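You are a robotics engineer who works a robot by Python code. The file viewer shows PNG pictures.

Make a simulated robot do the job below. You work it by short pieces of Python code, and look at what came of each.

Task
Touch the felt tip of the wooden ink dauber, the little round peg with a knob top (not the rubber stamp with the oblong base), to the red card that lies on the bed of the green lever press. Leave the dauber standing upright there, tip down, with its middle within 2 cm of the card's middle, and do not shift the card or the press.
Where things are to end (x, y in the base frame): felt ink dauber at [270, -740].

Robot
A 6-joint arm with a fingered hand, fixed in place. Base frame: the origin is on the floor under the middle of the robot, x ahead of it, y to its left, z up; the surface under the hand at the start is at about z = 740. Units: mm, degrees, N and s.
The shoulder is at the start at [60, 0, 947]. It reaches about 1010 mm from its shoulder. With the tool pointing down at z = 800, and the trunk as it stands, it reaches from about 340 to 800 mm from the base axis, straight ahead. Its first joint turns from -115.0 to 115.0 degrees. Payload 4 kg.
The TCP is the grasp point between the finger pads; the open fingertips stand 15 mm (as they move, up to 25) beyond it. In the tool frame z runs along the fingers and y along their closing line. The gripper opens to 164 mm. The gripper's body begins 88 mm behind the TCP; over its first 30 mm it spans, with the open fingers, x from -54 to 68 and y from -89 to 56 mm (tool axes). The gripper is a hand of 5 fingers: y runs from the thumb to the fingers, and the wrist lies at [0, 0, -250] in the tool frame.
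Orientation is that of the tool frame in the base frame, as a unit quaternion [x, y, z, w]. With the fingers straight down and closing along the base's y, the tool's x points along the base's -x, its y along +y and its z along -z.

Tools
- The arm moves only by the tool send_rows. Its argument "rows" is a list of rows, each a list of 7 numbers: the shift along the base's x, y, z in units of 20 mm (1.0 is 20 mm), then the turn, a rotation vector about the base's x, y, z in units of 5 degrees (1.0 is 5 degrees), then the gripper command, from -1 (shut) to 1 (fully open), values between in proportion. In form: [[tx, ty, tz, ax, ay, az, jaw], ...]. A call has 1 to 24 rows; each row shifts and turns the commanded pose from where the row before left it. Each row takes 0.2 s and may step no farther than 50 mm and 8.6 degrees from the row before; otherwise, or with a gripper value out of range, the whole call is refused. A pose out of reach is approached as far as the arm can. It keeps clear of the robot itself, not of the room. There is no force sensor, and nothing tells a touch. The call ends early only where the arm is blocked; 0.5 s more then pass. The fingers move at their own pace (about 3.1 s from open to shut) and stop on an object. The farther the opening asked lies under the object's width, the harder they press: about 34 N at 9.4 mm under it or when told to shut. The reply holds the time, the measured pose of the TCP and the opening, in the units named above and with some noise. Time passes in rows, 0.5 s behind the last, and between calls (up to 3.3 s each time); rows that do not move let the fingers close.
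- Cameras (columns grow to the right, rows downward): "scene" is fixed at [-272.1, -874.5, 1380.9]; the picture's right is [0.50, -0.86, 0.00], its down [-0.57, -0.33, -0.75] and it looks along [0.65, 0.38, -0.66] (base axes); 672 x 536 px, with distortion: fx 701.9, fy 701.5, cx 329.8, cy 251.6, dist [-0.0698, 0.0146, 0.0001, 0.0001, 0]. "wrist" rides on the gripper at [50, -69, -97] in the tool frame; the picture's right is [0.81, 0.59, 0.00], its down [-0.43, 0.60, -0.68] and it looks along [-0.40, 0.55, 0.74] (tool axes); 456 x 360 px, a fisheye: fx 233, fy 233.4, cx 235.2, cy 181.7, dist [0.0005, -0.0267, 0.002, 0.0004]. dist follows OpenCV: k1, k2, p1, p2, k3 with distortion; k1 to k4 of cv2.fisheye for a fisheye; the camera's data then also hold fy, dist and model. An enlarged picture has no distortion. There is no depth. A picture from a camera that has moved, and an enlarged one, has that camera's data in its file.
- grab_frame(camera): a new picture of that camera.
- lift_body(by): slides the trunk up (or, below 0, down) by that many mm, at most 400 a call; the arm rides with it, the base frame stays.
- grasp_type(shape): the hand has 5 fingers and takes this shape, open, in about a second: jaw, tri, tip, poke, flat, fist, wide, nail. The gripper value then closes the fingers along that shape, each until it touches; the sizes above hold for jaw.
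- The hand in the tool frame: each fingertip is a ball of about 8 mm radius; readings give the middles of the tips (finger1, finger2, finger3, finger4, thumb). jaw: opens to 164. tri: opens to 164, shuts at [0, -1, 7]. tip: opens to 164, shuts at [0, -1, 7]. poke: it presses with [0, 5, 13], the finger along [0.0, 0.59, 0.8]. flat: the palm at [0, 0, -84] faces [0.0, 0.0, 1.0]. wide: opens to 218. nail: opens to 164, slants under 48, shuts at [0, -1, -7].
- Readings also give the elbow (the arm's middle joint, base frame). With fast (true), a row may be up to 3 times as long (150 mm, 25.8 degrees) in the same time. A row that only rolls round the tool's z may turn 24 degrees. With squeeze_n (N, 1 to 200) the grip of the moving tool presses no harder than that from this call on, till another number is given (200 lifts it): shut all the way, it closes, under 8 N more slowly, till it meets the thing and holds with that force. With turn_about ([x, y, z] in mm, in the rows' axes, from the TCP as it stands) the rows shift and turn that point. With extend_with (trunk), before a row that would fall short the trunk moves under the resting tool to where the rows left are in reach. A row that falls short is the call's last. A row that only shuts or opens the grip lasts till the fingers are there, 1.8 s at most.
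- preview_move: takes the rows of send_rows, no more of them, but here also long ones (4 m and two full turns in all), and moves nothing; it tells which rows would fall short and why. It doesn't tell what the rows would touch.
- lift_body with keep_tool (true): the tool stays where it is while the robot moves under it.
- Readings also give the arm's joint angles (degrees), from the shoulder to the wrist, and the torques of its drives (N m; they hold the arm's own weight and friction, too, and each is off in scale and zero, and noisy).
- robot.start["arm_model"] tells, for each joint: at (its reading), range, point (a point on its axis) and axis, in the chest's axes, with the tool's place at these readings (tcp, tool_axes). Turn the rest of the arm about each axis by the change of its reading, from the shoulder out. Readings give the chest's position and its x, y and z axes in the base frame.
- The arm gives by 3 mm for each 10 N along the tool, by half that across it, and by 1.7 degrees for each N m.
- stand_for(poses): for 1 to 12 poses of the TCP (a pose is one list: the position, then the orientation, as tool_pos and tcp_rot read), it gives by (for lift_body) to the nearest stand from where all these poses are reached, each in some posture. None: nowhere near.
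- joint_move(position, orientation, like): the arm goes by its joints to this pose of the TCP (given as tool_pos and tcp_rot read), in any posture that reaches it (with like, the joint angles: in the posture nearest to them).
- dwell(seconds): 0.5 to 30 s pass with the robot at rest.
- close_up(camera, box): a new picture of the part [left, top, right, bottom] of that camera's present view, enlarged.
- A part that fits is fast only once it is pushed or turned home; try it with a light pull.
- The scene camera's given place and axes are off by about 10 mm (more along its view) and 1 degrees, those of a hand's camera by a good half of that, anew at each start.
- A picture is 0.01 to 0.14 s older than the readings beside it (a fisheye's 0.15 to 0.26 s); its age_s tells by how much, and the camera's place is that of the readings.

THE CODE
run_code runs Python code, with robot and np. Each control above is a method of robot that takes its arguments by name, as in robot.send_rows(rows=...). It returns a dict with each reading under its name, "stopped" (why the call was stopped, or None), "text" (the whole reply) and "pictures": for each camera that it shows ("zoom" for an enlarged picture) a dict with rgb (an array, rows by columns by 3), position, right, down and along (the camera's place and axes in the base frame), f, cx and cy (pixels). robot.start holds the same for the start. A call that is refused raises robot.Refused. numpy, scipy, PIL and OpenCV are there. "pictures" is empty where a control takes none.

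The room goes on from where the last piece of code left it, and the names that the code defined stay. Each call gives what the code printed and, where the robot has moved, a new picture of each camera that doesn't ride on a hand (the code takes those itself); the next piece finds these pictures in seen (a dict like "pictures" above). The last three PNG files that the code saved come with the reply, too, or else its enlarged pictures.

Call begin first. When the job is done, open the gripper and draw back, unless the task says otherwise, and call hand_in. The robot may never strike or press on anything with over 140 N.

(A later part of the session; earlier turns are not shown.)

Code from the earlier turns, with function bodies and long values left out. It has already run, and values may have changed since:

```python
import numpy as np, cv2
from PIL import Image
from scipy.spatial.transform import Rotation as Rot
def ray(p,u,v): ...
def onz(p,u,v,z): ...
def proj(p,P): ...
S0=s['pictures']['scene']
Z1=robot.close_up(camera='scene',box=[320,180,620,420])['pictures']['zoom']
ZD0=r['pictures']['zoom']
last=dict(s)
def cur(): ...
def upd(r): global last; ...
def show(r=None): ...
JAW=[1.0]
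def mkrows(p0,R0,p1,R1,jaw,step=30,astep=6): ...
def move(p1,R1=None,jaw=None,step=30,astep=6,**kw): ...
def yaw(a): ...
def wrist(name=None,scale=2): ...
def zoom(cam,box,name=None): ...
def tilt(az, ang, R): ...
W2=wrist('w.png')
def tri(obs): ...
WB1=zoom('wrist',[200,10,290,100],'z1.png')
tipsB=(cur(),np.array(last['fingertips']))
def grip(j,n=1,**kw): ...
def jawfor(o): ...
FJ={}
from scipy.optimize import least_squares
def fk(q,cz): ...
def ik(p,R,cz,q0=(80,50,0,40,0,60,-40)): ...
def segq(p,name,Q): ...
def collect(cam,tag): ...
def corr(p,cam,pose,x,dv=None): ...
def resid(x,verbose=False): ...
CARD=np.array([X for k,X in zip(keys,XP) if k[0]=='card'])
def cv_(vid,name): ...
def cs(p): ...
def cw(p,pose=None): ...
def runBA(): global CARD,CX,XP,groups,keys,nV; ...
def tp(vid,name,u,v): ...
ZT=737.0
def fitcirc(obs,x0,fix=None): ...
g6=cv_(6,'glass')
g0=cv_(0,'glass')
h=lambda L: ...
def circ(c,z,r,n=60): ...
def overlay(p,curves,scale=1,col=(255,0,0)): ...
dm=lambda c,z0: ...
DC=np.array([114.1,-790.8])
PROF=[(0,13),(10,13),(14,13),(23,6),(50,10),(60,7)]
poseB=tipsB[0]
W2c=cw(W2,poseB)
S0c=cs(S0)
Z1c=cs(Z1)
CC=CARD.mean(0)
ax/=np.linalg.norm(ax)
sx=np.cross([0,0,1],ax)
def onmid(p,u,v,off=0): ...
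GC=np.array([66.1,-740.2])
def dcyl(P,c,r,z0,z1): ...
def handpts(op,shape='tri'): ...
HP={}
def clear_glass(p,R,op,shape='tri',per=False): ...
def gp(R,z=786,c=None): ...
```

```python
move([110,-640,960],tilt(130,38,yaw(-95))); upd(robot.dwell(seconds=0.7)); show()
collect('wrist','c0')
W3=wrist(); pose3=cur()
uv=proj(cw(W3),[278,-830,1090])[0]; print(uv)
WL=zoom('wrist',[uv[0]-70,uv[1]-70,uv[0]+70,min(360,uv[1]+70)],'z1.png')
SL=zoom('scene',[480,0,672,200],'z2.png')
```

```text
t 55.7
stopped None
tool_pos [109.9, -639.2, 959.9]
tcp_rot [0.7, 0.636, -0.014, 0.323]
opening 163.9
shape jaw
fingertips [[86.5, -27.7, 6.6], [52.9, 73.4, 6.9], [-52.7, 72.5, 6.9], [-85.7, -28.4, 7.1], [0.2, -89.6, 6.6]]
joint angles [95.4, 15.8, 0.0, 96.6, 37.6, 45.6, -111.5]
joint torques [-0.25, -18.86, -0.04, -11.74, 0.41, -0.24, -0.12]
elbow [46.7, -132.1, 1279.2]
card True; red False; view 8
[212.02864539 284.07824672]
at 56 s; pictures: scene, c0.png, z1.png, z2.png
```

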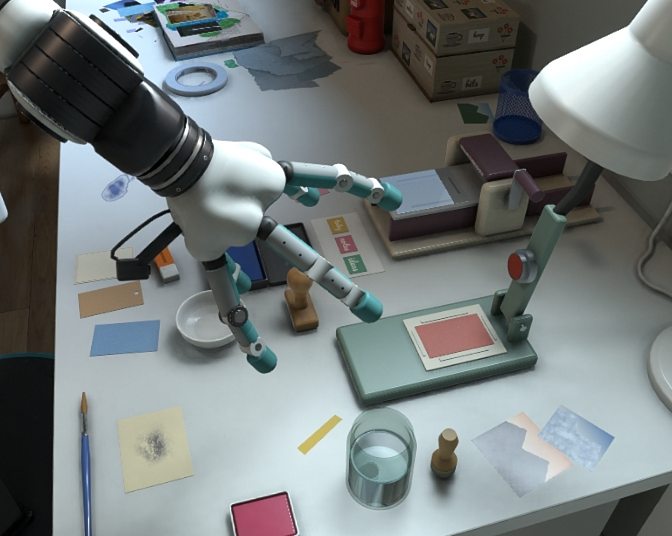

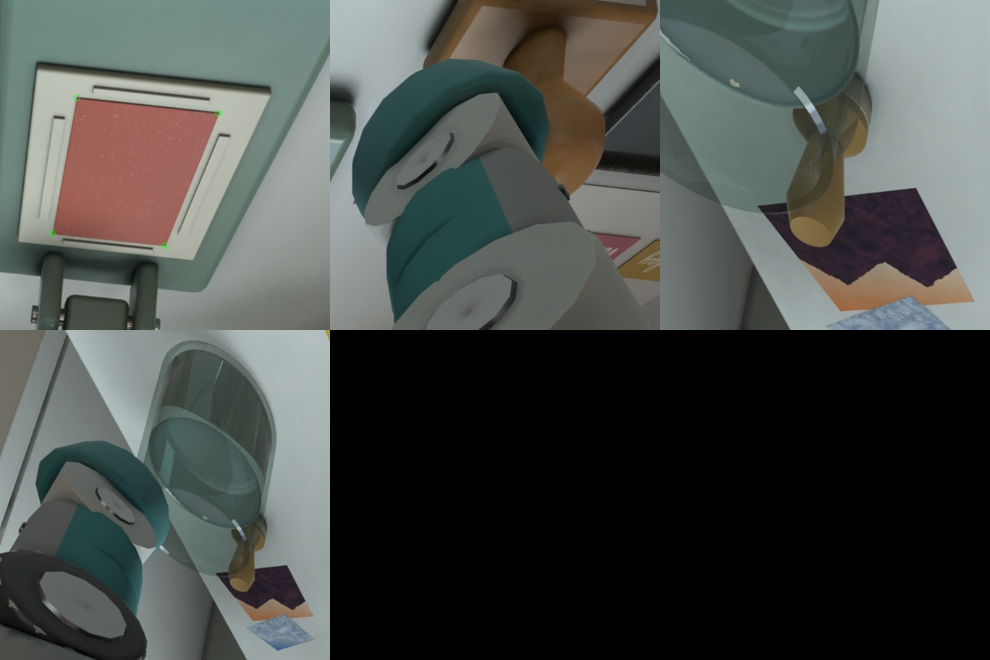

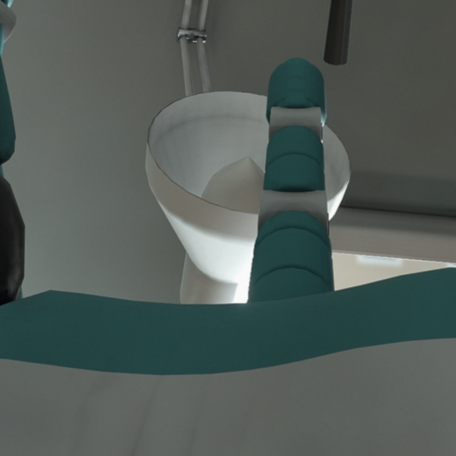

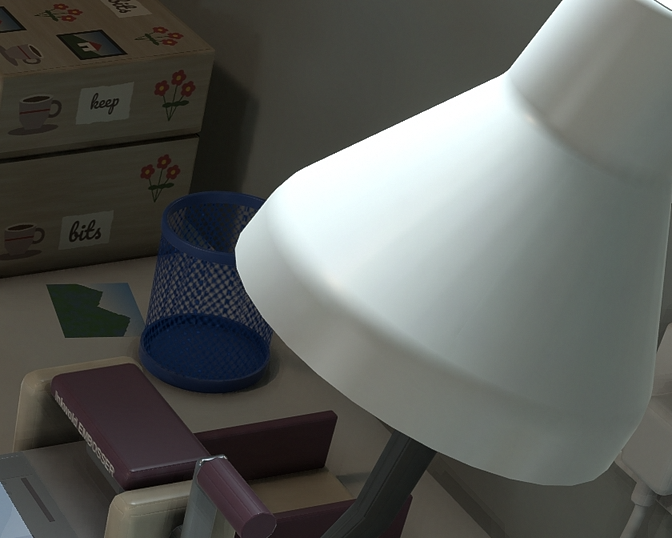

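```python
runBA()
WLc=cw(WL,pose3); SLc=cs(SL); W2c=cw(W2,poseB)
ob=[(WLc,*q) for q in [(147,140),(158,112),(185,97),(225,91),(262,95),(335,135),(350,170),(250,213),(210,202),(170,178)]]+[(SLc,*q) for q in [(236,250),(245,295),(275,338),(330,385),(400,432),(480,470),(560,486),(600,478)]]+[(W2c,u/2,v/2) for u,v in [(349,485),(365,457),(400,448),(430,447),(470,455),(500,472),(507,490)]]
def f(x):
    n=np.array([x[3],x[4],-1.]); n/=np.linalg.norm(n); a=np.cross(n,[1,0,0]); a/=np.linalg.norm(a); b=np.cross(n,a)
    t=np.linspace(0,2*np.pi,1500); C=x[:3]+x[5]*(np.outer(np.cos(t),a)+np.outer(np.sin(t),b)); out=[]
    for p,u,v in ob:
        o,d=ray(p,u,v); out.append(np.linalg.norm(np.cross(C-o,d),axis=1).min())
    return out
r=least_squares(f,[278,-830,1080,-.1,.2,68],diff_step=1e-3); print(r.x.round(2),np.round(r.fun,1))
SH=r.x; n=np.array([SH[3],SH[4],-1.]); n/=np.linalg.norm(n); a=np.cross(n,[1,0,0]); a/=np.linalg.norm(a); b=np.cross(n,a)
t=np.linspace(0,2*np.pi,90)
SHP=np.vstack([SH[:3]-n*hh+rr*(np.outer(np.cos(t),a)+np.outer(np.sin(t),b)) for hh,rr in [(0,SH[5]),(10,SH[5]),(20,SH[5]-2),(40,SH[5]-14),(60,SH[5]-26),(80,SH[5]-36),(110,30)]]+[SH[:3]+rr*(np.outer(np.cos(t),a)+np.outer(np.sin(t),b)) for rr in (15,30,45)])
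print('handle tip',tri([(WLc,336,62),(W2c,260,213)]))
CC=CARD.mean(0)
LEV=[(CC[:2]+ax[:2]*u_,z_,r_) for u_,z_,r_ in [(74,775,17),(78,800,17),(82,830,17),(86,860,17),(90,890,17),(95,925,17),(110,955,12),(130,985,12),(140,1025,12)]]
LEVP=np.array([np.r_[c,z] for c,z,_ in LEV]); LEVP=np.vstack([LEVP[i]*(1-t_)+LEVP[i+1]*t_ for i in range(len(LEVP)-1) for t_ in np.linspace(0,1,6)])
DIE=np.array([np.r_[CC[:2]+ax[:2]*(60+0.15*15*np.sin(t_))+sx[:2]*15*np.cos(t_),855+15*np.sin(t_)] for t_ in t]+[np.r_[CC[:2]+ax[:2]*57+sx[:2]*s_,z_] for s_ in(-24,-16,16,24) for z_ in (770,780,792)])
def clear_all(p,R,op):
    P,r,ID=HP.get((op,'tri')) or handpts(op); r=r.copy(); r[-3]=55; P=R.apply(P)+p
    dd=lambda Q:(np.linalg.norm(P[:,None]-Q[None],axis=2).min(1)-r).min()
    u=(P[:,:2]-CC[:2])@ax[:2]; v=(P[:,:2]-CC[:2])@sx[:2]
    bed=np.hypot(np.hypot(np.maximum(np.maximum(u-95,-135-u),0),np.maximum(np.abs(v)-55,0)),np.maximum(P[:,2]-760,0))-r
    return dict(glass=round(clear_glass(p,R,op),1),shade=round(dd(SHP)),lever=round(dd(LEVP)-17),die=round(dd(DIE)),bed=round(bed.min()),table=round((P[:,2]-r).min()-ZT))
for t_,az in [(15,40),(15,45),(17,38)]:
    R=tilt(az,t_,yaw(-231))
    for z in (786,800,820,850): print(t_,az,z,clear_all(gp(R,z),R,36),ik(gp(R,z),R,1030,(80,50,0,40,0,60,60)))
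    for az2 in (110,120,135):
        R2=Rot.from_euler('z',az2-az,degrees=True)*R
        for z in (808,850): print('  card',az2,z,clear_all(gp(R2,z,CC[:2]),R2,40),ik(gp(R2,z,CC[:2]),R2,1030))
```

```text
0 card 0.26
0 yel 0.16
0 red 0.11
1 card 0.61
2 card 0.36
2 yel 0.7
3 card 0.49
3 yel 0.25
3 red 0.28
4 yel 0.25
5 yel 0.48
5 red 0.3
6 yel 0.37
7 card 0.17
8 card 0.22
scene [-0.32  0.49 -0.64 -8.13 -4.31  0.72] wrist [ 0.38  0.41 -0.05 -1.57  5.62  0.54] [0.23 0.31 0.29 4.21 3.96 4.91 0.17 0.19 0.28 1.17 1.07 1.98]
card [[ 223.2 -725.7  758.8]
 [ 258.6 -690.4  759. ]
 [ 315.3 -747.3  759.1]
 [ 280.  -782.8  758.9]] [ 269.27958448 -736.54389087  758.94767925] table 736.9908441004778
[ 2.76500e+02 -8.27230e+02  1.06757e+03 -1.50000e-01  3.40000e-01
  6.79800e+01] [0.3 0.1 0.5 0.4 0.2 0.9 0.4 0.3 0.1 0.2 0.4 0.3 0.5 0.4 0.5 0.3 0.2 0.9
 0.1 0.1 0.1 0.6 0.  0.1 0.8]
handle tip (array([ 362.2, -830. , 1015. ]), [0.2, 0.2])
15 40 786 {'glass': 6.2, 'shade': 34, 'lever': 70, 'die': 59, 'bed': 50, 'table': 33} (array([ 82. ,  75.7,   0. ,  26.1, -13.5,  70.5,  62.7]), 0.0)
15 40 800 {'glass': 10.2, 'shade': 27, 'lever': 71, 'die': 63, 'bed': 61, 'table': 47} (array([ 82. ,  74.8,   0. ,  25.9, -13.4,  71.7,  62.4]), 0.0)
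15 40 820 {'glass': 16.1, 'shade': 19, 'lever': 74, 'die': 72, 'bed': 77, 'table': 67} (array([ 82. ,  73.8,   0. ,  24.9, -13.2,  73.6,  61.9]), 0.0)
15 40 850 {'glass': 30.4, 'shade': 18, 'lever': 78, 'die': 91, 'bed': 99, 'table': 97} (array([ 82. ,  73.2,   0. ,  21.8, -13. ,  77.2,  61. ]), 0.0)
  card 110 808 {'glass': 44.4, 'shade': 43, 'lever': 16, 'die': 6, 'bed': 32, 'table': 55} (array([74.5, 56.7,  0. , 58.3,  1.5, 50.1, -4.3]), 0.0)
  card 110 850 {'glass': 54.7, 'shade': 37, 'lever': 22, 'die': 20, 'bed': 74, 'table': 97} (array([74.5, 53.9,  0. , 57.2,  1.4, 54. , -4.2]), 0.0)
  card 120 808 {'glass': 47.4, 'shade': 41, 'lever': 23, 'die': 11, 'bed': 32, 'table': 55} (array([ 75.4,  57.1,   0. ,  57.5,   5.1,  51. , -17.1]), 0.0)
  card 120 850 {'glass': 57.3, 'shade': 35, 'lever': 28, 'die': 23, 'bed': 74, 'table': 97} (array([ 75.4,  54.3,   0. ,  56.4,   4.8,  54.9, -16.7]), 0.0)
  card 135 808 {'glass': 64.9, 'shade': 36, 'lever': 33, 'die': 22, 'bed': 32, 'table': 55} (array([ 76.7,  58.6,   0. ,  54.7,   9.6,  54.2, -35.5]), 0.0)
  card 135 850 {'glass': 73.4, 'shade': 30, 'lever': 39, 'die': 28, 'bed': 74, 'table': 97} (array([ 76.7,  55.9,   0. ,  53.5,   9.2,  58.1, -34.8]), 0.0)
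15 45 786 {'glass': 5.9, 'shade': 39, 'lever': 72, 'die': 61, 'bed': 50, 'table': 33} (array([ 82.2,  73.1,   0. ,  31.1, -12.9,  67.1,  62.9]), 0.0)
15 45 800 {'glass': 9.6, 'shade': 32, 'lever': 74, 'die': 65, 'bed': 61, 'table': 47} (array([ 82.2,  72.1,   0. ,  30.9, -12.8,  68.3,  62.6]), 0.0)
15 45 820 {'glass': 15.8, 'shade': 25, 'lever': 76, 'die': 75, 'bed': 77, 'table': 67} (array([ 82.2,  71. ,   0. ,  30.2, -12.7,  70.1,  62.2]), 0.0)
15 45 850 {'glass': 30.1, 'shade': 23, 'lever': 80, 'die': 93, 'bed': 99, 'table': 97} (array([ 82.2,  69.8,   0. ,  28.1, -12.4,  73.2,  61.4]), 0.0)
  card 110 808 {'glass': 45.7, 'shade': 43, 'lever': 14, 'die': 5, 'bed': 32, 'table': 55} (array([74.5, 56.7,  0. , 58.3,  1.5, 50.1,  0.7]), 0.0)
  card 110 850 {'glass': 54.8, 'shade': 37, 'lever': 20, 'die': 20, 'bed': 74, 'table': 97} (array([74.5, 53.9,  0. , 57.2,  1.4, 54. ,  0.8]), 0.0)
  card 120 808 {'glass': 44.8, 'shade': 41, 'lever': 19, 'die': 8, 'bed': 32, 'table': 55} (array([ 75.4,  57.1,   0. ,  57.5,   5.1,  51. , -12.1]), 0.0)
  card 120 850 {'glass': 54.0, 'shade': 35, 'lever': 25, 'die': 22, 'bed': 74, 'table': 97} (array([ 75.4,  54.3,   0. ,  56.4,   4.8,  54.9, -11.7]), 0.0)
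  card 135 808 {'glass': 57.9, 'shade': 36, 'lever': 30, 'die': 18, 'bed': 32, 'table': 55} (array([ 76.7,  58.6,   0. ,  54.7,   9.6,  54.2, -30.5]), 0.0)
  card 135 850 {'glass': 66.0, 'shade': 30, 'lever': 35, 'die': 27, 'bed': 74, 'table': 97} (array([ 76.7,  55.9,   0. ,  53.5,   9.2,  58.1, -29.8]), 0.0)
17 38 786 {'glass': 7.3, 'shade': 33, 'lever': 67, 'die': 55, 'bed': 48, 'table': 32} (array([ 81.3,  74.6,   0. ,  28.7, -15.9,  69. ,  64.4]), 0.0)
17 38 800 {'glass': 10.9, 'shade': 25, 'lever': 68, 'die': 59, 'bed': 59, 'table': 46} (array([ 81.3,  73.6,   0. ,  28.5, -15.7,  70.1,  64. ]), 0.0)
17 38 820 {'glass': 16.3, 'shade': 16, 'lever': 71, 'die': 68, 'bed': 75, 'table': 66} (array([ 81.3,  72.5,   0. ,  27.8, -15.6,  71.9,  63.5]), 0.0)
17 38 850 {'glass': 31.0, 'shade': 13, 'lever': 75, 'die': 86, 'bed': 98, 'table': 96} (array([ 81.3,  71.4,   0. ,  25.4, -15.3,  75.1,  62.6]), 0.0)
  card 110 808 {'glass': 44.3, 'shade': 52, 'lever': 19, 'die': 8, 'bed': 31, 'table': 54} (array([74.6, 55.1,  0. , 61.5,  1.8, 46.4, -6.6]), 0.0)
  card 110 850 {'glass': 54.5, 'shade': 46, 'lever': 25, 'die': 22, 'bed': 73, 'table': 96} (array([74.6, 52.2,  0. , 60.5,  1.7, 50.4, -6.5]), 0.0)
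  card 120 808 {'glass': 48.7, 'shade': 50, 'lever': 26, 'die': 15, 'bed': 31, 'table': 54} (array([ 75.6,  55.6,   0. ,  60.7,   6.1,  47.5, -20.1]), 0.0)
  card 120 850 {'glass': 58.5, 'shade': 43, 'lever': 31, 'die': 25, 'bed': 73, 'table': 96} (array([ 75.6,  52.7,   0. ,  59.7,   5.8,  51.4, -19.6]), 0.0)
  card 135 808 {'glass': 67.8, 'shade': 44, 'lever': 34, 'die': 23, 'bed': 31, 'table': 54} (array([ 77.1,  57.2,   0. ,  57.7,  11.5,  51.2, -39.2]), 0.0)
  card 135 850 {'glass': 76.0, 'shade': 37, 'lever': 39, 'die': 29, 'bed': 73, 'table': 96} (array([ 77.1,  54.4,   0. ,  56.6,  10.9,  55. , -38.3]), 0.0)
at 56 s; pictures: none, as the robot has not moved
```

```python
RP=tilt(42,15,yaw(-231))
def rz(a,R): return Rot.from_euler('z',a,degrees=True)*R
move([130,-650,940],rz(45,RP)); 
upd(robot.lift_body(by=80,keep_tool=True)); show(); print(last['chest position'])
upd(robot.grasp_type(shape='tri')); JAW[0]=1
grip(jawfor(36),2); show()
def pathcheck(p0,R0,p1,R1,op=36,n=8):
    rv=(R1*R0.inv()).as_rotvec(); out={}
    for t_ in np.linspace(0,1,n):
        c=clear_all(p0+(np.array(p1)-p0)*t_,Rot.from_rotvec(rv*t_)*R0,op)
        for k in c: out[k]=min(out.get(k,1e9),c[k])
    return out
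pA=gp(RP,875,[112,-745]); pB=gp(RP,850)
p0,R0=cur(); print(pathcheck(p0,R0,pA,RP),pathcheck(pA,RP,pB,RP))
rows=mkrows(p0,R0,pA,RP,JAW[0])+mkrows(pA,RP,pB,RP,JAW[0])+mkrows(pB,RP,gp(RP,784),RP,JAW[0])
print(robot.preview_move(rows=rows)['text'])
```

```text
t 61.1
stopped None
tool_pos [130.0, -649.0, 940.0]
tcp_rot [0.99, -0.05, 0.0, 0.132]
opening 163.9
shape jaw
fingertips [[86.5, -27.7, 6.6], [52.9, 73.4, 6.9], [-52.7, 72.5, 6.9], [-85.7, -28.4, 7.1], [0.2, -89.6, 6.6]]
joint angles [82.7, 28.7, 0.0, 86.2, -3.5, 50.0, 15.0]
joint torques [-0.26, -23.93, 0.03, -11.08, -0.04, -0.2, -0.14]
elbow [85.7, -201.6, 1318.3]
[0.1, -1.6, 1026.8]
t 65.2
stopped None
tool_pos [130.4, -648.8, 940.6]
tcp_rot [0.99, -0.05, 0.0, 0.132]
opening 35.0
shape tri
fingertips [[112.1, -35.6, -10.6], [13.4, 17.9, 5.1], [-13.4, 18.1, 4.8], [-111.1, -36.6, -9.1], [0.0, -23.7, 6.0]]
joint angles [82.7, 28.7, 0.0, 86.2, -3.5, 50.1, 15.0]
joint torques [-0.24, -23.04, 0.11, -11.01, -0.14, -0.24, -0.09]
elbow [85.7, -201.6, 1318.3]
{'glass': 45.2, 'shade': 57, 'lever': 87, 'die': 79, 'bed': 106, 'table': 122} {'glass': 29.5, 'shade': 20, 'lever': 79, 'die': 86, 'bed': 99, 'table': 97}
every row is in reach
fingertips at the last pose, as now bent (base frame): [[216.0, -853.0, 793.0], [110.0, -813.0, 791.0], [93.0, -791.0, 791.0], [75.0, -680.0, 789.0], [133.0, -776.0, 779.0]]
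at 65 s; pictures: scene
```

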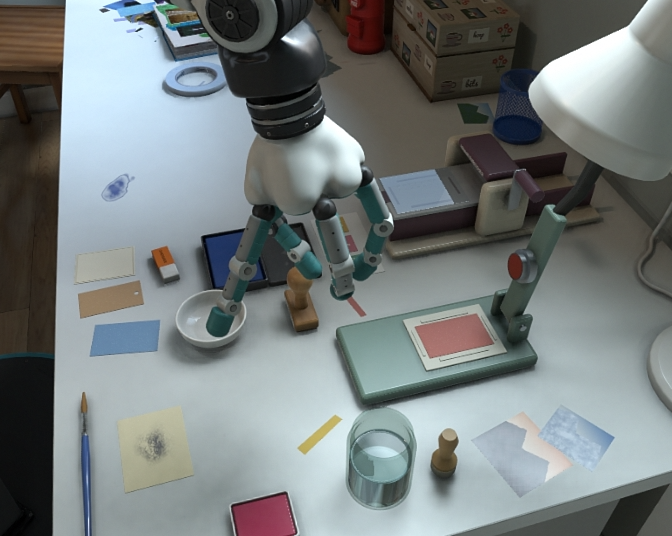

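```python
grip(jawfor(42),2)
move(pA,RP,step=20,astep=4); move(gp(RP,855),RP,step=12); upd(robot.dwell(seconds=0.6)); show()
print('target',gp(RP,855).round(1),np.degrees((cur()[1]*RP.inv()).as_rotvec()).round(2))
def tipsw():
    p,R=cur(); return R.apply(np.array(last['fingertips']))+p
def balls(p,C,r=8):
    out=[]
    for c in C:
        d=c-p['position']; d/=np.linalg.norm(d); a=np.cross(d,[0.3,0.1,1]); a/=np.linalg.norm(a); b=np.cross(d,a); t=np.linspace(0,2*np.pi,40)
        out.append(c+r*(np.outer(np.cos(t),a)+np.outer(np.sin(t),b)))
    return out
def look(dc=None,z0=None,sbox=(340,320,520,500),wbox=(175,60,295,180),extra=True):
    dc=DC if dc is None else dc; z0=ZT if z0 is None else z0
    cur_=dm(dc,z0)+([circ(GC,826,29)] if extra else [])
    p=cs(zoom('scene',sbox)); Image.fromarray(overlay(p,cur_+balls(p,tipsw()),1.4)).save('z1.png')
    q=cw(zoom('wrist',wbox)); Image.fromarray(overlay(q,cur_+balls(q,tipsw()),2)).save('z2.png')
    return p,q
LK=look(); wrist('w.png')
print(tipsw().round(1))
```

```text
t 71.5
stopped None
tool_pos [115.4, -788.9, 861.0]
tcp_rot [0.893, -0.429, -0.051, 0.124]
opening 42.6
shape tri
fingertips [[112.9, -37.7, -10.9], [16.6, 22.7, 7.0], [-17.1, 23.5, 5.9], [-111.1, -36.5, -9.3], [0.0, -28.7, 7.0]]
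joint angles [82.0, 70.0, 0.0, 26.5, -13.1, 75.0, 61.8]
joint torques [0.12, -32.09, -0.19, -11.31, -0.31, -0.14, -0.11]
elbow [110.1, -341.9, 1109.5]
target [ 115.4 -789.6  861.8] [-0.34  0.26 -0.31]
[[ 216.7 -852.3  863.2]
 [ 107.3 -816.7  860.5]
 [  85.8 -790.7  861.3]
 [  75.2 -678.7  858.6]
 [ 135.7 -772.9  846.6]]
at 72 s; pictures: scene, z1.png, z2.png, w.png
```

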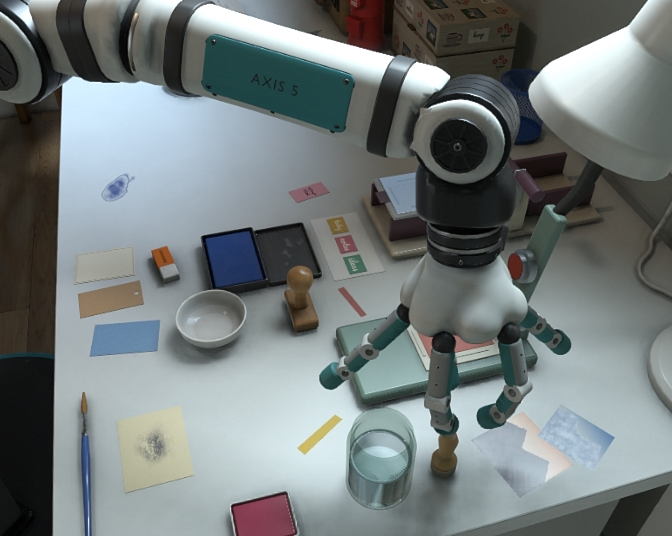

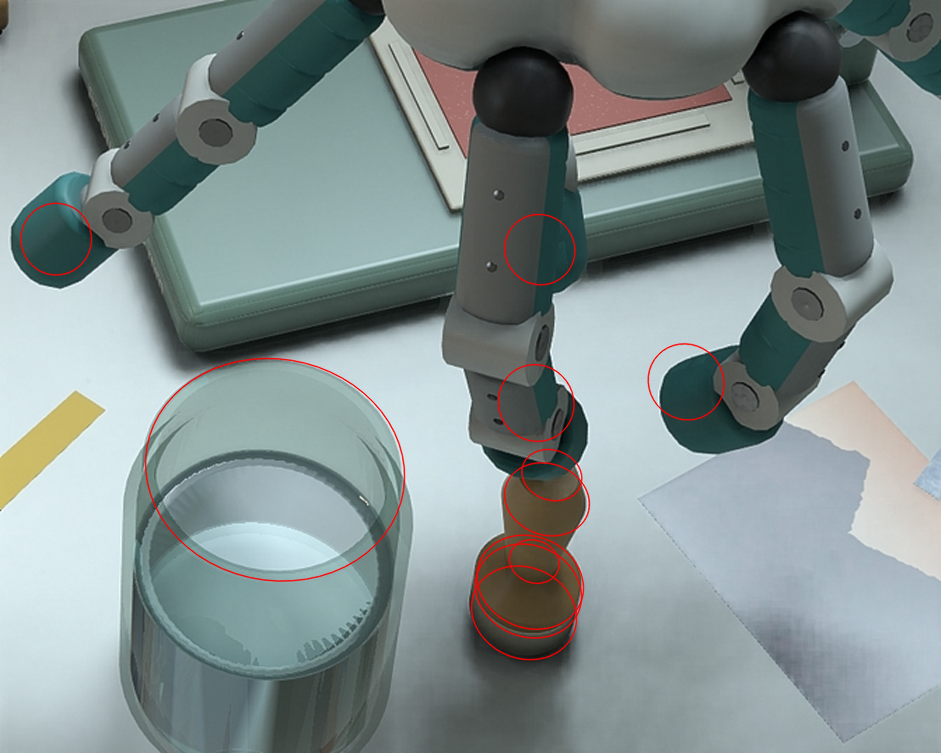

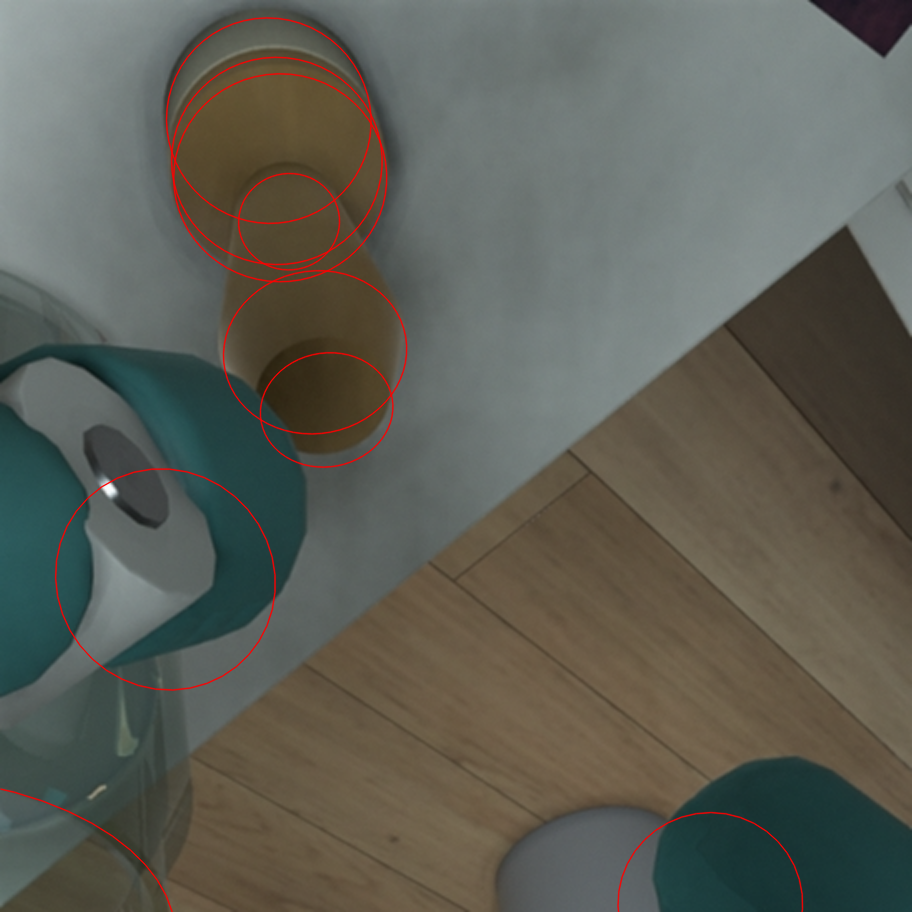

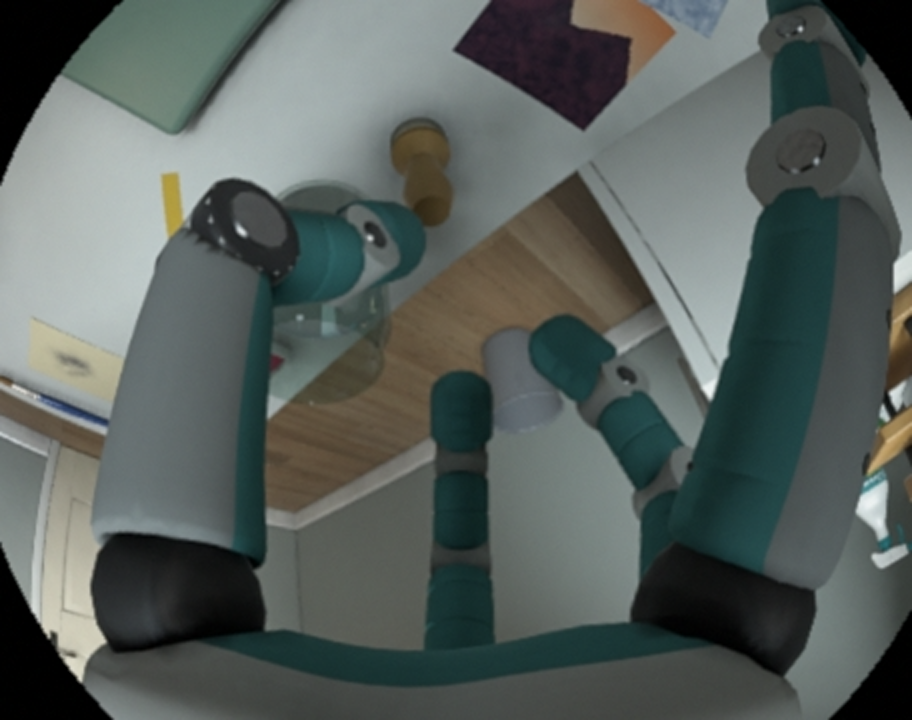

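```python
def servo(pt,R,n=2,tol=0.7):
    for i in range(n):
        p,Rc=cur(); e=np.array(pt)-p; ea=np.degrees((R*Rc.inv()).as_rotvec())
        if np.linalg.norm(e)<tol and np.linalg.norm(ea)<0.3: break
        move(pt,R,step=8)
GOFF=np.array([0.8,-1.0])   # a hair away from the glass
move(gp(RP,818,DC+GOFF),RP,step=8); upd(robot.dwell(seconds=0.6)); show()
print('target',gp(RP,818,DC+GOFF).round(1),np.degrees((cur()[1]*RP.inv()).as_rotvec()).round(2))
def look2(op,sbox=(320,330,520,510)):
    P,r,ID=handpts(op); p_,R=cur(); P=R.apply(P)+p_
    p=cs(zoom('scene',sbox)); cv=[]
    for j in range(5):
        Pj=P[ID==j]; rj=r[ID==j]
        for i in (0,8,17,26): cv+=balls(p,[Pj[i]],rj[i])
    Image.fromarray(overlay(p,cv+[circ(GC,826,30),circ(GC,812,33)],1.5)).save('z3.png')
look(); look2(42)
for z in (800,790,787): print(z,clear_glass(gp(RP,z,DC+GOFF),RP,42,per=True))
```

```text
t 73.5
stopped None
tool_pos [117.1, -790.8, 824.6]
tcp_rot [0.894, -0.429, -0.048, 0.118]
opening 42.6
shape tri
fingertips [[112.9, -37.7, -10.9], [16.6, 22.7, 7.0], [-17.1, 23.5, 5.9], [-111.1, -36.5, -9.3], [0.0, -28.7, 7.0]]
joint angles [82.1, 72.6, 0.0, 26.8, -12.8, 72.5, 62.2]
joint torques [0.08, -32.6, 0.06, -11.27, -0.33, -0.12, -0.14]
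elbow [108.4, -345.4, 1096.8]
target [ 116.2 -790.6  824.8] [ 0.15 -0.35 -0.25]
800 [100.9, 47.5, 11.3, 9.5, 36.4, 48.8]
790 [95.6, 47.5, 9.0, 6.7, 36.4, 40.1]
787 [94.1, 47.5, 8.3, 6.0, 36.4, 37.5]
at 74 s; pictures: scene, z1.png, z2.png, z3.png
```

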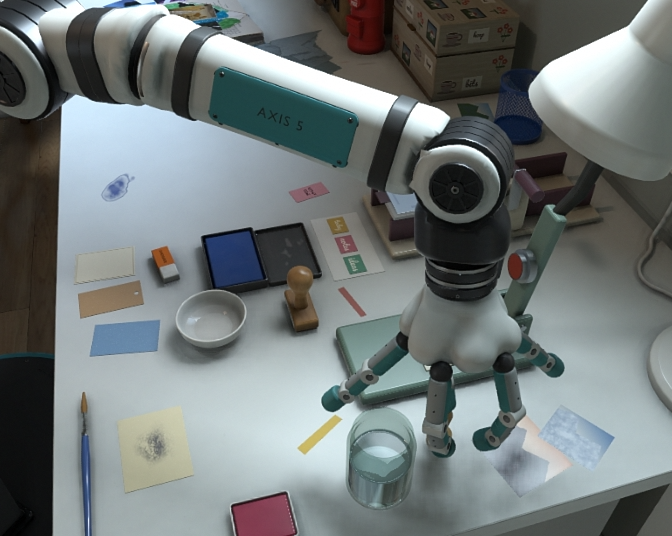

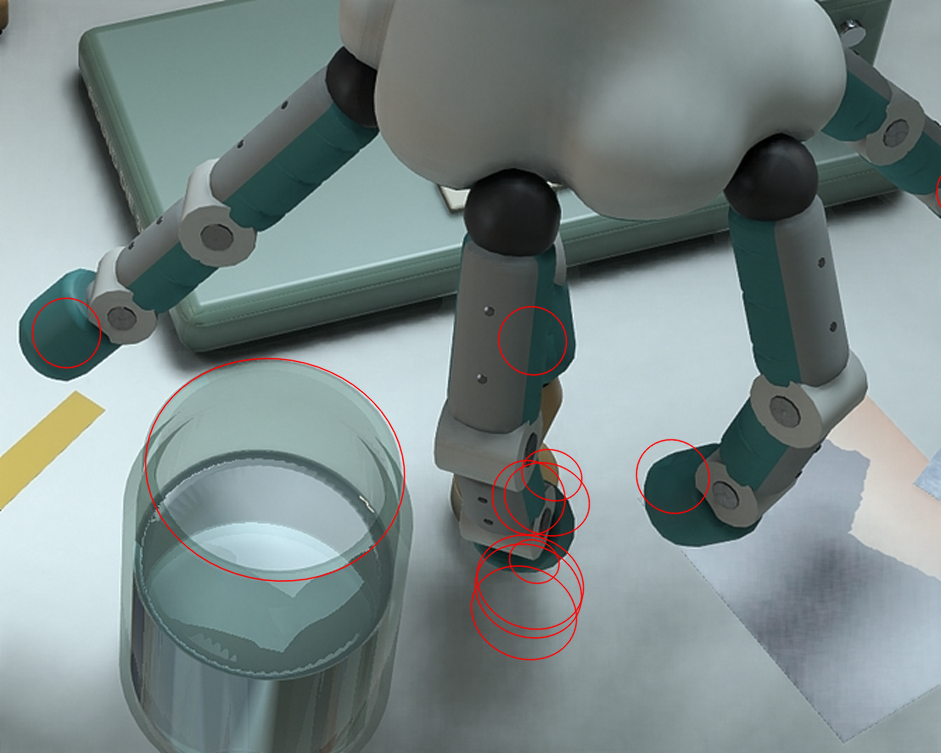

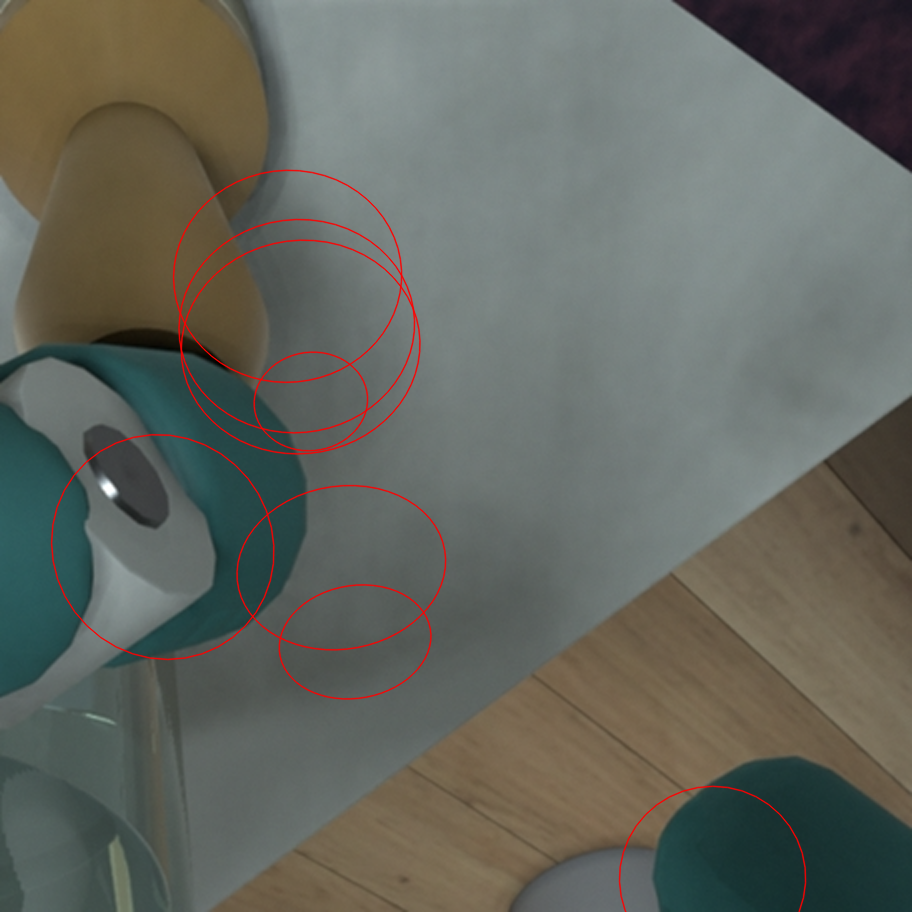

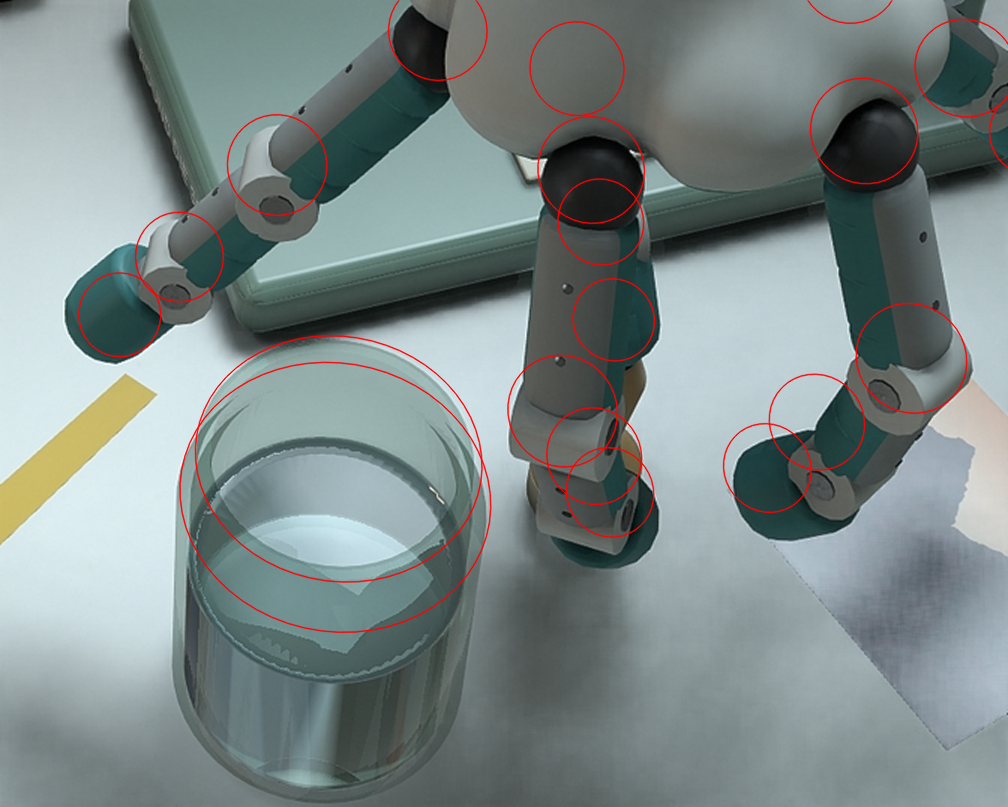

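```python
upd(robot.dwell(seconds=1.0)); show()
Wn=wrist('w.png'); posen=cur()
Wz=zoom('wrist',[130,10,290,170]); Image.fromarray(Wz['rgb']).resize((912,912),Image.BICUBIC).save('z1.png')
Sz=zoom('scene',[395,385,505,485],'z2.png')
```

```text
t 74.5
stopped None
tool_pos [117.1, -790.8, 824.6]
tcp_rot [0.894, -0.429, -0.048, 0.118]
opening 42.6
shape tri
fingertips [[112.9, -37.7, -10.9], [16.6, 22.7, 7.0], [-17.1, 23.5, 5.9], [-111.1, -36.5, -9.3], [0.0, -28.7, 7.0]]
joint angles [82.1, 72.6, 0.0, 26.7, -12.8, 72.5, 62.2]
joint torques [0.01, -32.57, 0.1, -11.32, -0.33, -0.13, -0.12]
elbow [108.4, -345.4, 1096.8]
at 75 s; pictures: scene, w.png, z1.png, z2.png
```

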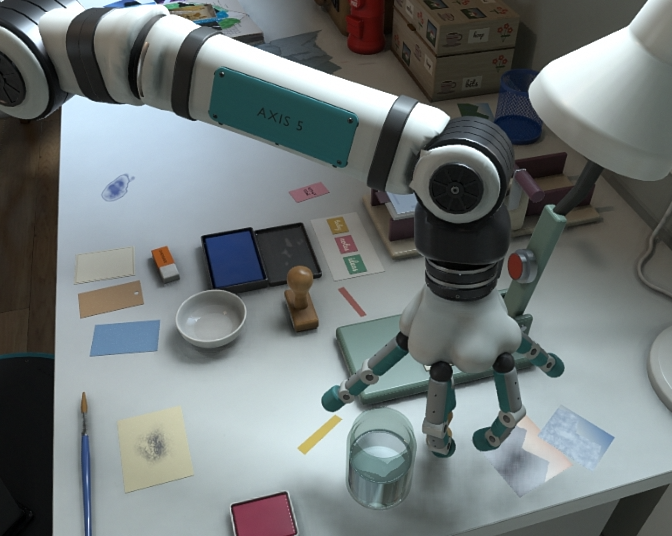

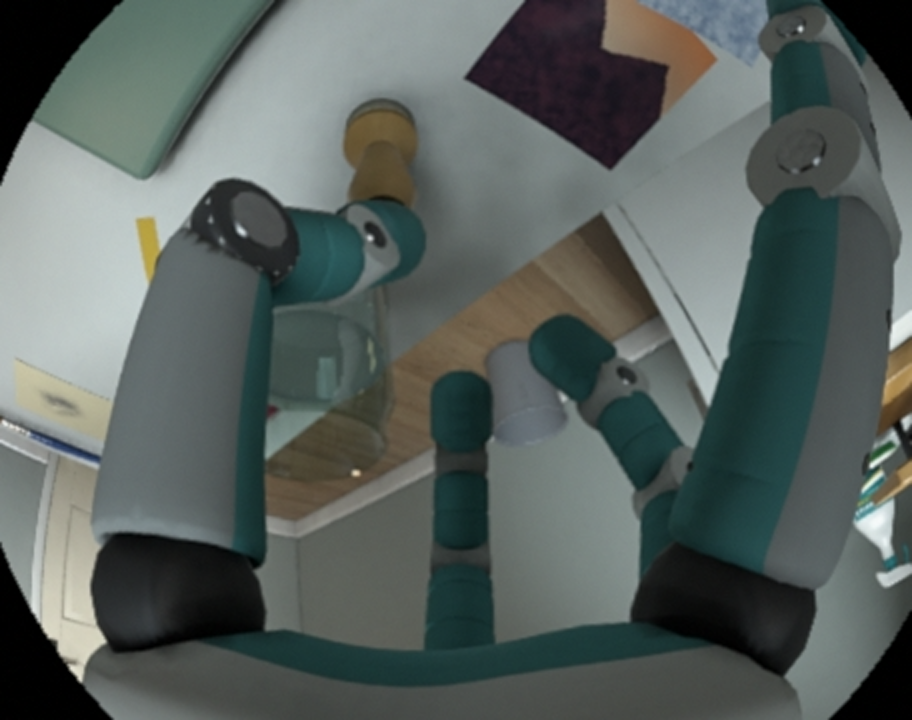

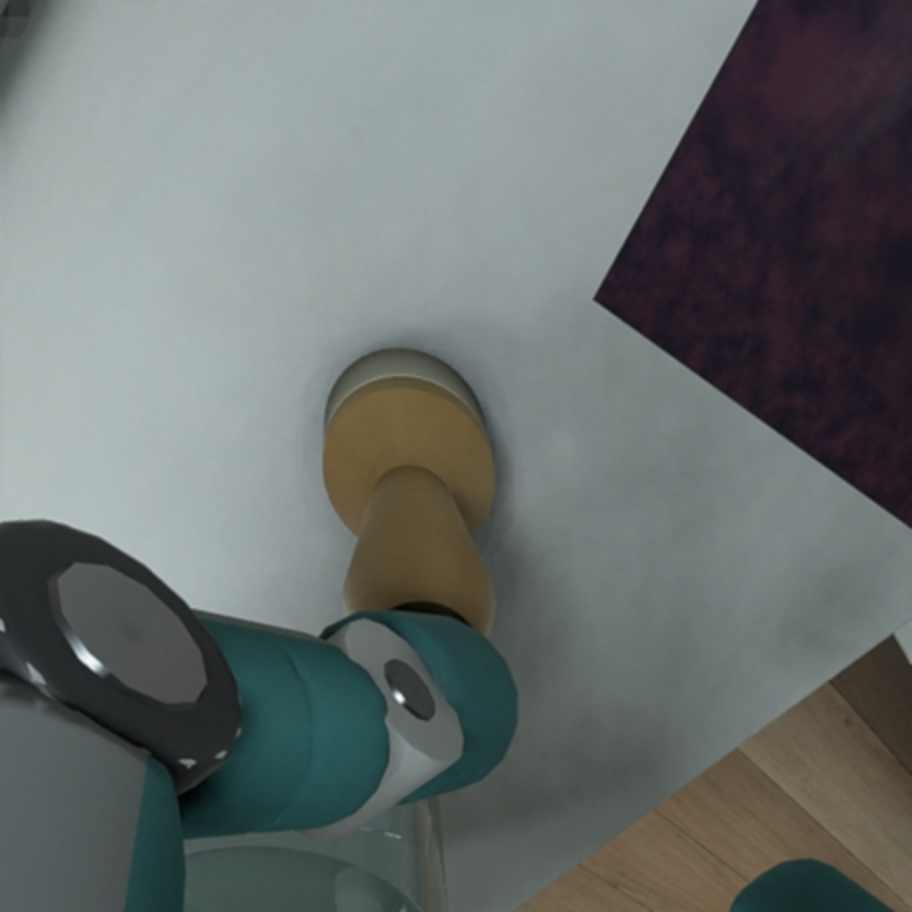

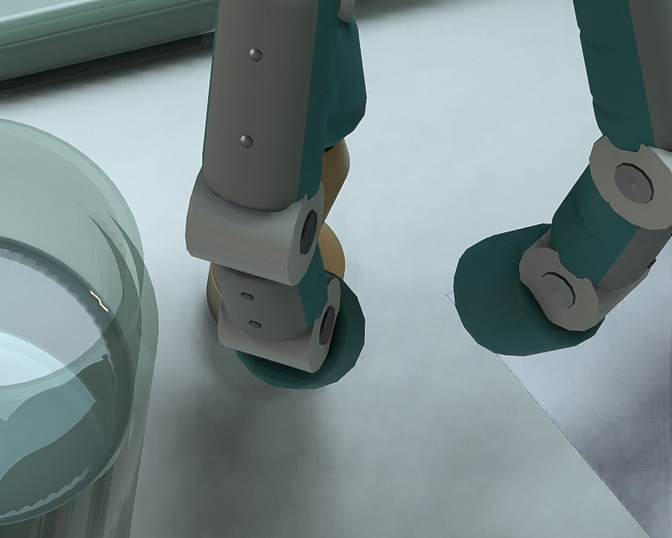

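```python
Wzc=cw(Wz,posen)
hh=lambda p,L,s=2:[(p,(u+.5)/s-.5,(v+.5)/s-.5) for u,v in L]
print('base ring',fitcirc(hh(Wzc,[(323,465),(335,420),(365,395),(400,387),(450,400),(485,435),(496,480),(485,520),(335,510)]),[135,-770,751,13],751))
p,R=cur(); move(p+[0,0,45],RP,step=9); upd(robot.dwell(seconds=0.8)); show()
Wn=wrist('w.png'); posen=cur()
Wz=zoom('wrist',[150,10,250,110]); Image.fromarray(Wz['rgb']).resize((912,912),Image.BICUBIC).save('z1.png')
Sz=zoom('scene',[395,385,505,485],'z2.png')
```

```text
base ring (array([ 139.1, -774.7,  751. ,   13.3]), array([-0.1,  0.1, -0. , -0.1, -0. ,  0.1, -0. , -0. ,  0. ,  0. ]))
t 76.7
stopped None
tool_pos [116.9, -790.6, 870.8]
tcp_rot [0.896, -0.424, -0.051, 0.122]
opening 42.6
shape tri
fingertips [[112.9, -37.7, -10.9], [16.6, 22.7, 7.0], [-17.1, 23.5, 5.9], [-111.1, -36.5, -9.3], [0.0, -28.7, 7.0]]
joint angles [81.9, 71.0, 0.0, 23.3, -12.9, 77.3, 60.8]
joint torques [-0.24, -32.15, -0.16, -11.38, -0.33, -0.15, -0.12]
elbow [108.9, -343.3, 1104.6]
at 77 s; pictures: scene, w.png, z1.png, z2.png
```

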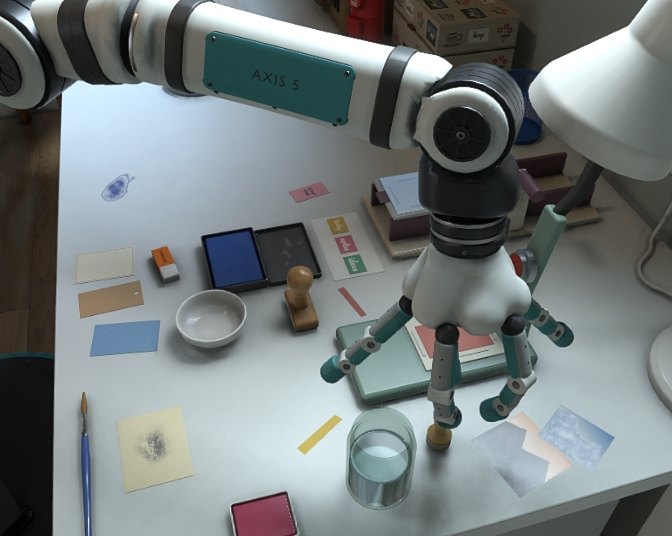

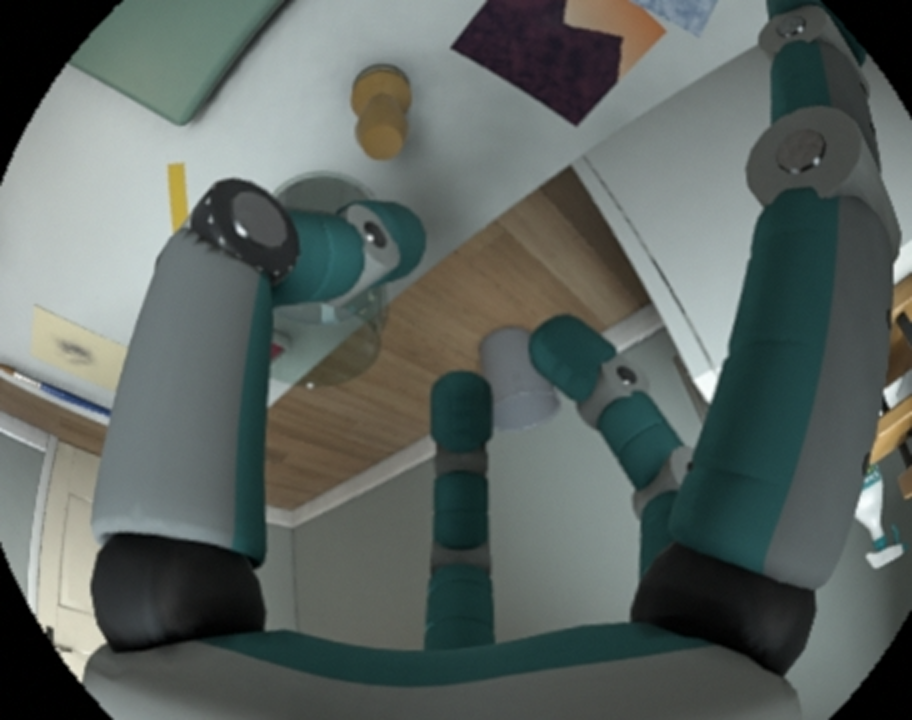

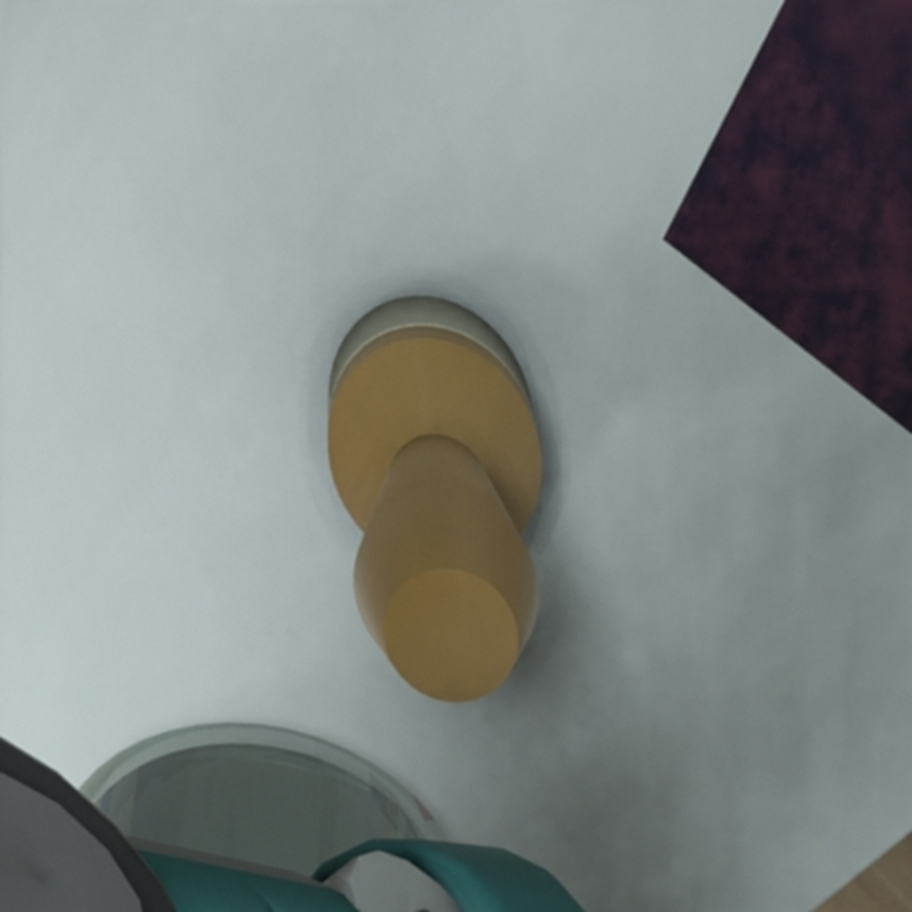

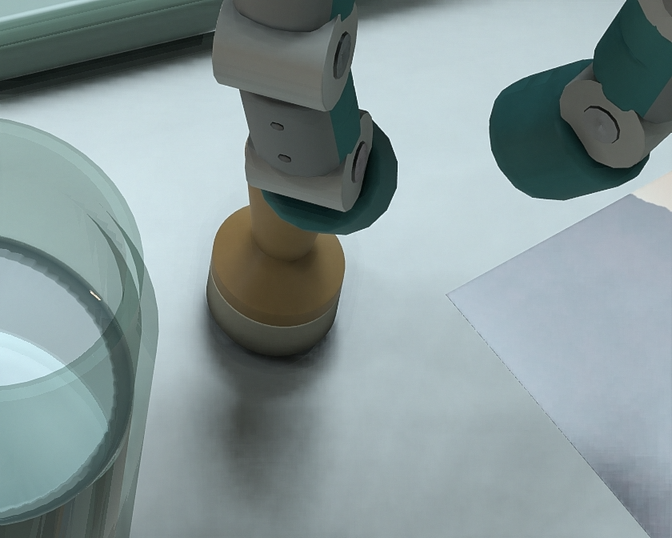

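```python
Wzc=cw(Wz,posen); Szc=cs(Sz)
print('wrist ring',fitcirc(hh(Wzc,[(328,435),(340,385),(380,348),(430,335),(490,360),(530,415),(542,470),(530,525),(350,512)]),[135,-770,751,13],751))
print('wrist top',onz(*hh(Wzc,[(451,635)])[0],797))
print('scene ring',fitcirc(hh(Szc,[(209,280),(225,310),(255,325),(280,328),(310,322),(335,305),(343,285)],1),[135,-770,747,13],747))
DC=np.array([139.0,-774.8])
for t_ in (11,13,15):
  for az in (50,60,70,80,90):
    ys=np.arange(-250,-180,2); c=[clear_glass(gp(tilt(az,t_,yaw(y))),tilt(az,t_,yaw(y)),42) for y in ys]; y=ys[int(np.argmax(c))]
    R=tilt(az,t_,yaw(y)); q,e=ik(gp(R,830),R,1027,(80,50,0,40,0,60,60))
    print(t_,az,y,'thumb az',y+270,clear_all(gp(R),R,42),'shade hi',clear_all(gp(R,850),R,42)['shade'],q[[3,5]],e)
```

```text
wrist ring (array([ 140.1, -773.2,  751. ,   13.3]), array([-0. ,  0.2, -0.1,  0.2, -0. , -0.3, -0.1,  0.3, -0.2,  0. ]))
wrist top [ 140.91973145 -772.95367417  797.        ]
scene ring (array([ 140.7, -773. ,  747. ,   13.8]), array([-0.4,  0.5,  0.1, -0.2, -0.3,  0.2,  0.1,  0. ]))
11 50 -216 thumb az 54 {'glass': 11.6, 'shade': 35, 'lever': 49, 'die': 35, 'bed': 26, 'table': 34} shade hi 21 [33.7 71.4] 0.0
11 60 -216 thumb az 54 {'glass': 11.0, 'shade': 42, 'lever': 49, 'die': 36, 'bed': 29, 'table': 34} shade hi 29 [38. 68.] 0.0
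11 70 -216 thumb az 54 {'glass': 10.1, 'shade': 49, 'lever': 49, 'die': 36, 'bed': 32, 'table': 35} shade hi 37 [40.9 65.5] 0.0
11 80 -216 thumb az 54 {'glass': 9.1, 'shade': 56, 'lever': 50, 'die': 37, 'bed': 32, 'table': 35} shade hi 45 [42.8 63.9] 0.0
11 90 -216 thumb az 54 {'glass': 8.0, 'shade': 62, 'lever': 51, 'die': 39, 'bed': 33, 'table': 36} shade hi 52 [43.7 63. ] 0.0
13 50 -216 thumb az 54 {'glass': 12.7, 'shade': 37, 'lever': 48, 'die': 35, 'bed': 24, 'table': 33} shade hi 21 [38.  68.1] 0.0
13 60 -216 thumb az 54 {'glass': 11.3, 'shade': 45, 'lever': 49, 'die': 35, 'bed': 28, 'table': 34} shade hi 31 [42.3 64.5] 0.0
13 70 -216 thumb az 54 {'glass': 9.5, 'shade': 53, 'lever': 49, 'die': 36, 'bed': 31, 'table': 34} shade hi 40 [45.3 61.7] 0.0
13 80 -216 thumb az 54 {'glass': 8.0, 'shade': 61, 'lever': 50, 'die': 37, 'bed': 31, 'table': 34} shade hi 49 [47.3 59.8] 0.0
13 90 -216 thumb az 54 {'glass': 6.8, 'shade': 68, 'lever': 51, 'die': 39, 'bed': 32, 'table': 34} shade hi 57 [48.3 58.8] 0.0
15 50 -216 thumb az 54 {'glass': 12.9, 'shade': 39, 'lever': 48, 'die': 35, 'bed': 22, 'table': 33} shade hi 22 [41.6 65.2] 0.0
15 60 -216 thumb az 54 {'glass': 10.8, 'shade': 48, 'lever': 48, 'die': 35, 'bed': 27, 'table': 33} shade hi 33 [46.1 61.2] 0.0
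15 70 -216 thumb az 54 {'glass': 8.8, 'shade': 57, 'lever': 49, 'die': 36, 'bed': 30, 'table': 33} shade hi 43 [49.2 58.1] 0.0
15 80 -214 thumb az 56 {'glass': 7.5, 'shade': 66, 'lever': 48, 'die': 35, 'bed': 31, 'table': 33} shade hi 54 [51.2 56. ] 0.0
15 90 -214 thumb az 56 {'glass': 6.2, 'shade': 74, 'lever': 49, 'die': 37, 'bed': 31, 'table': 32} shade hi 63 [52.3 54.9] 0.0
at 77 s; pictures: none, as the robot has not moved
```

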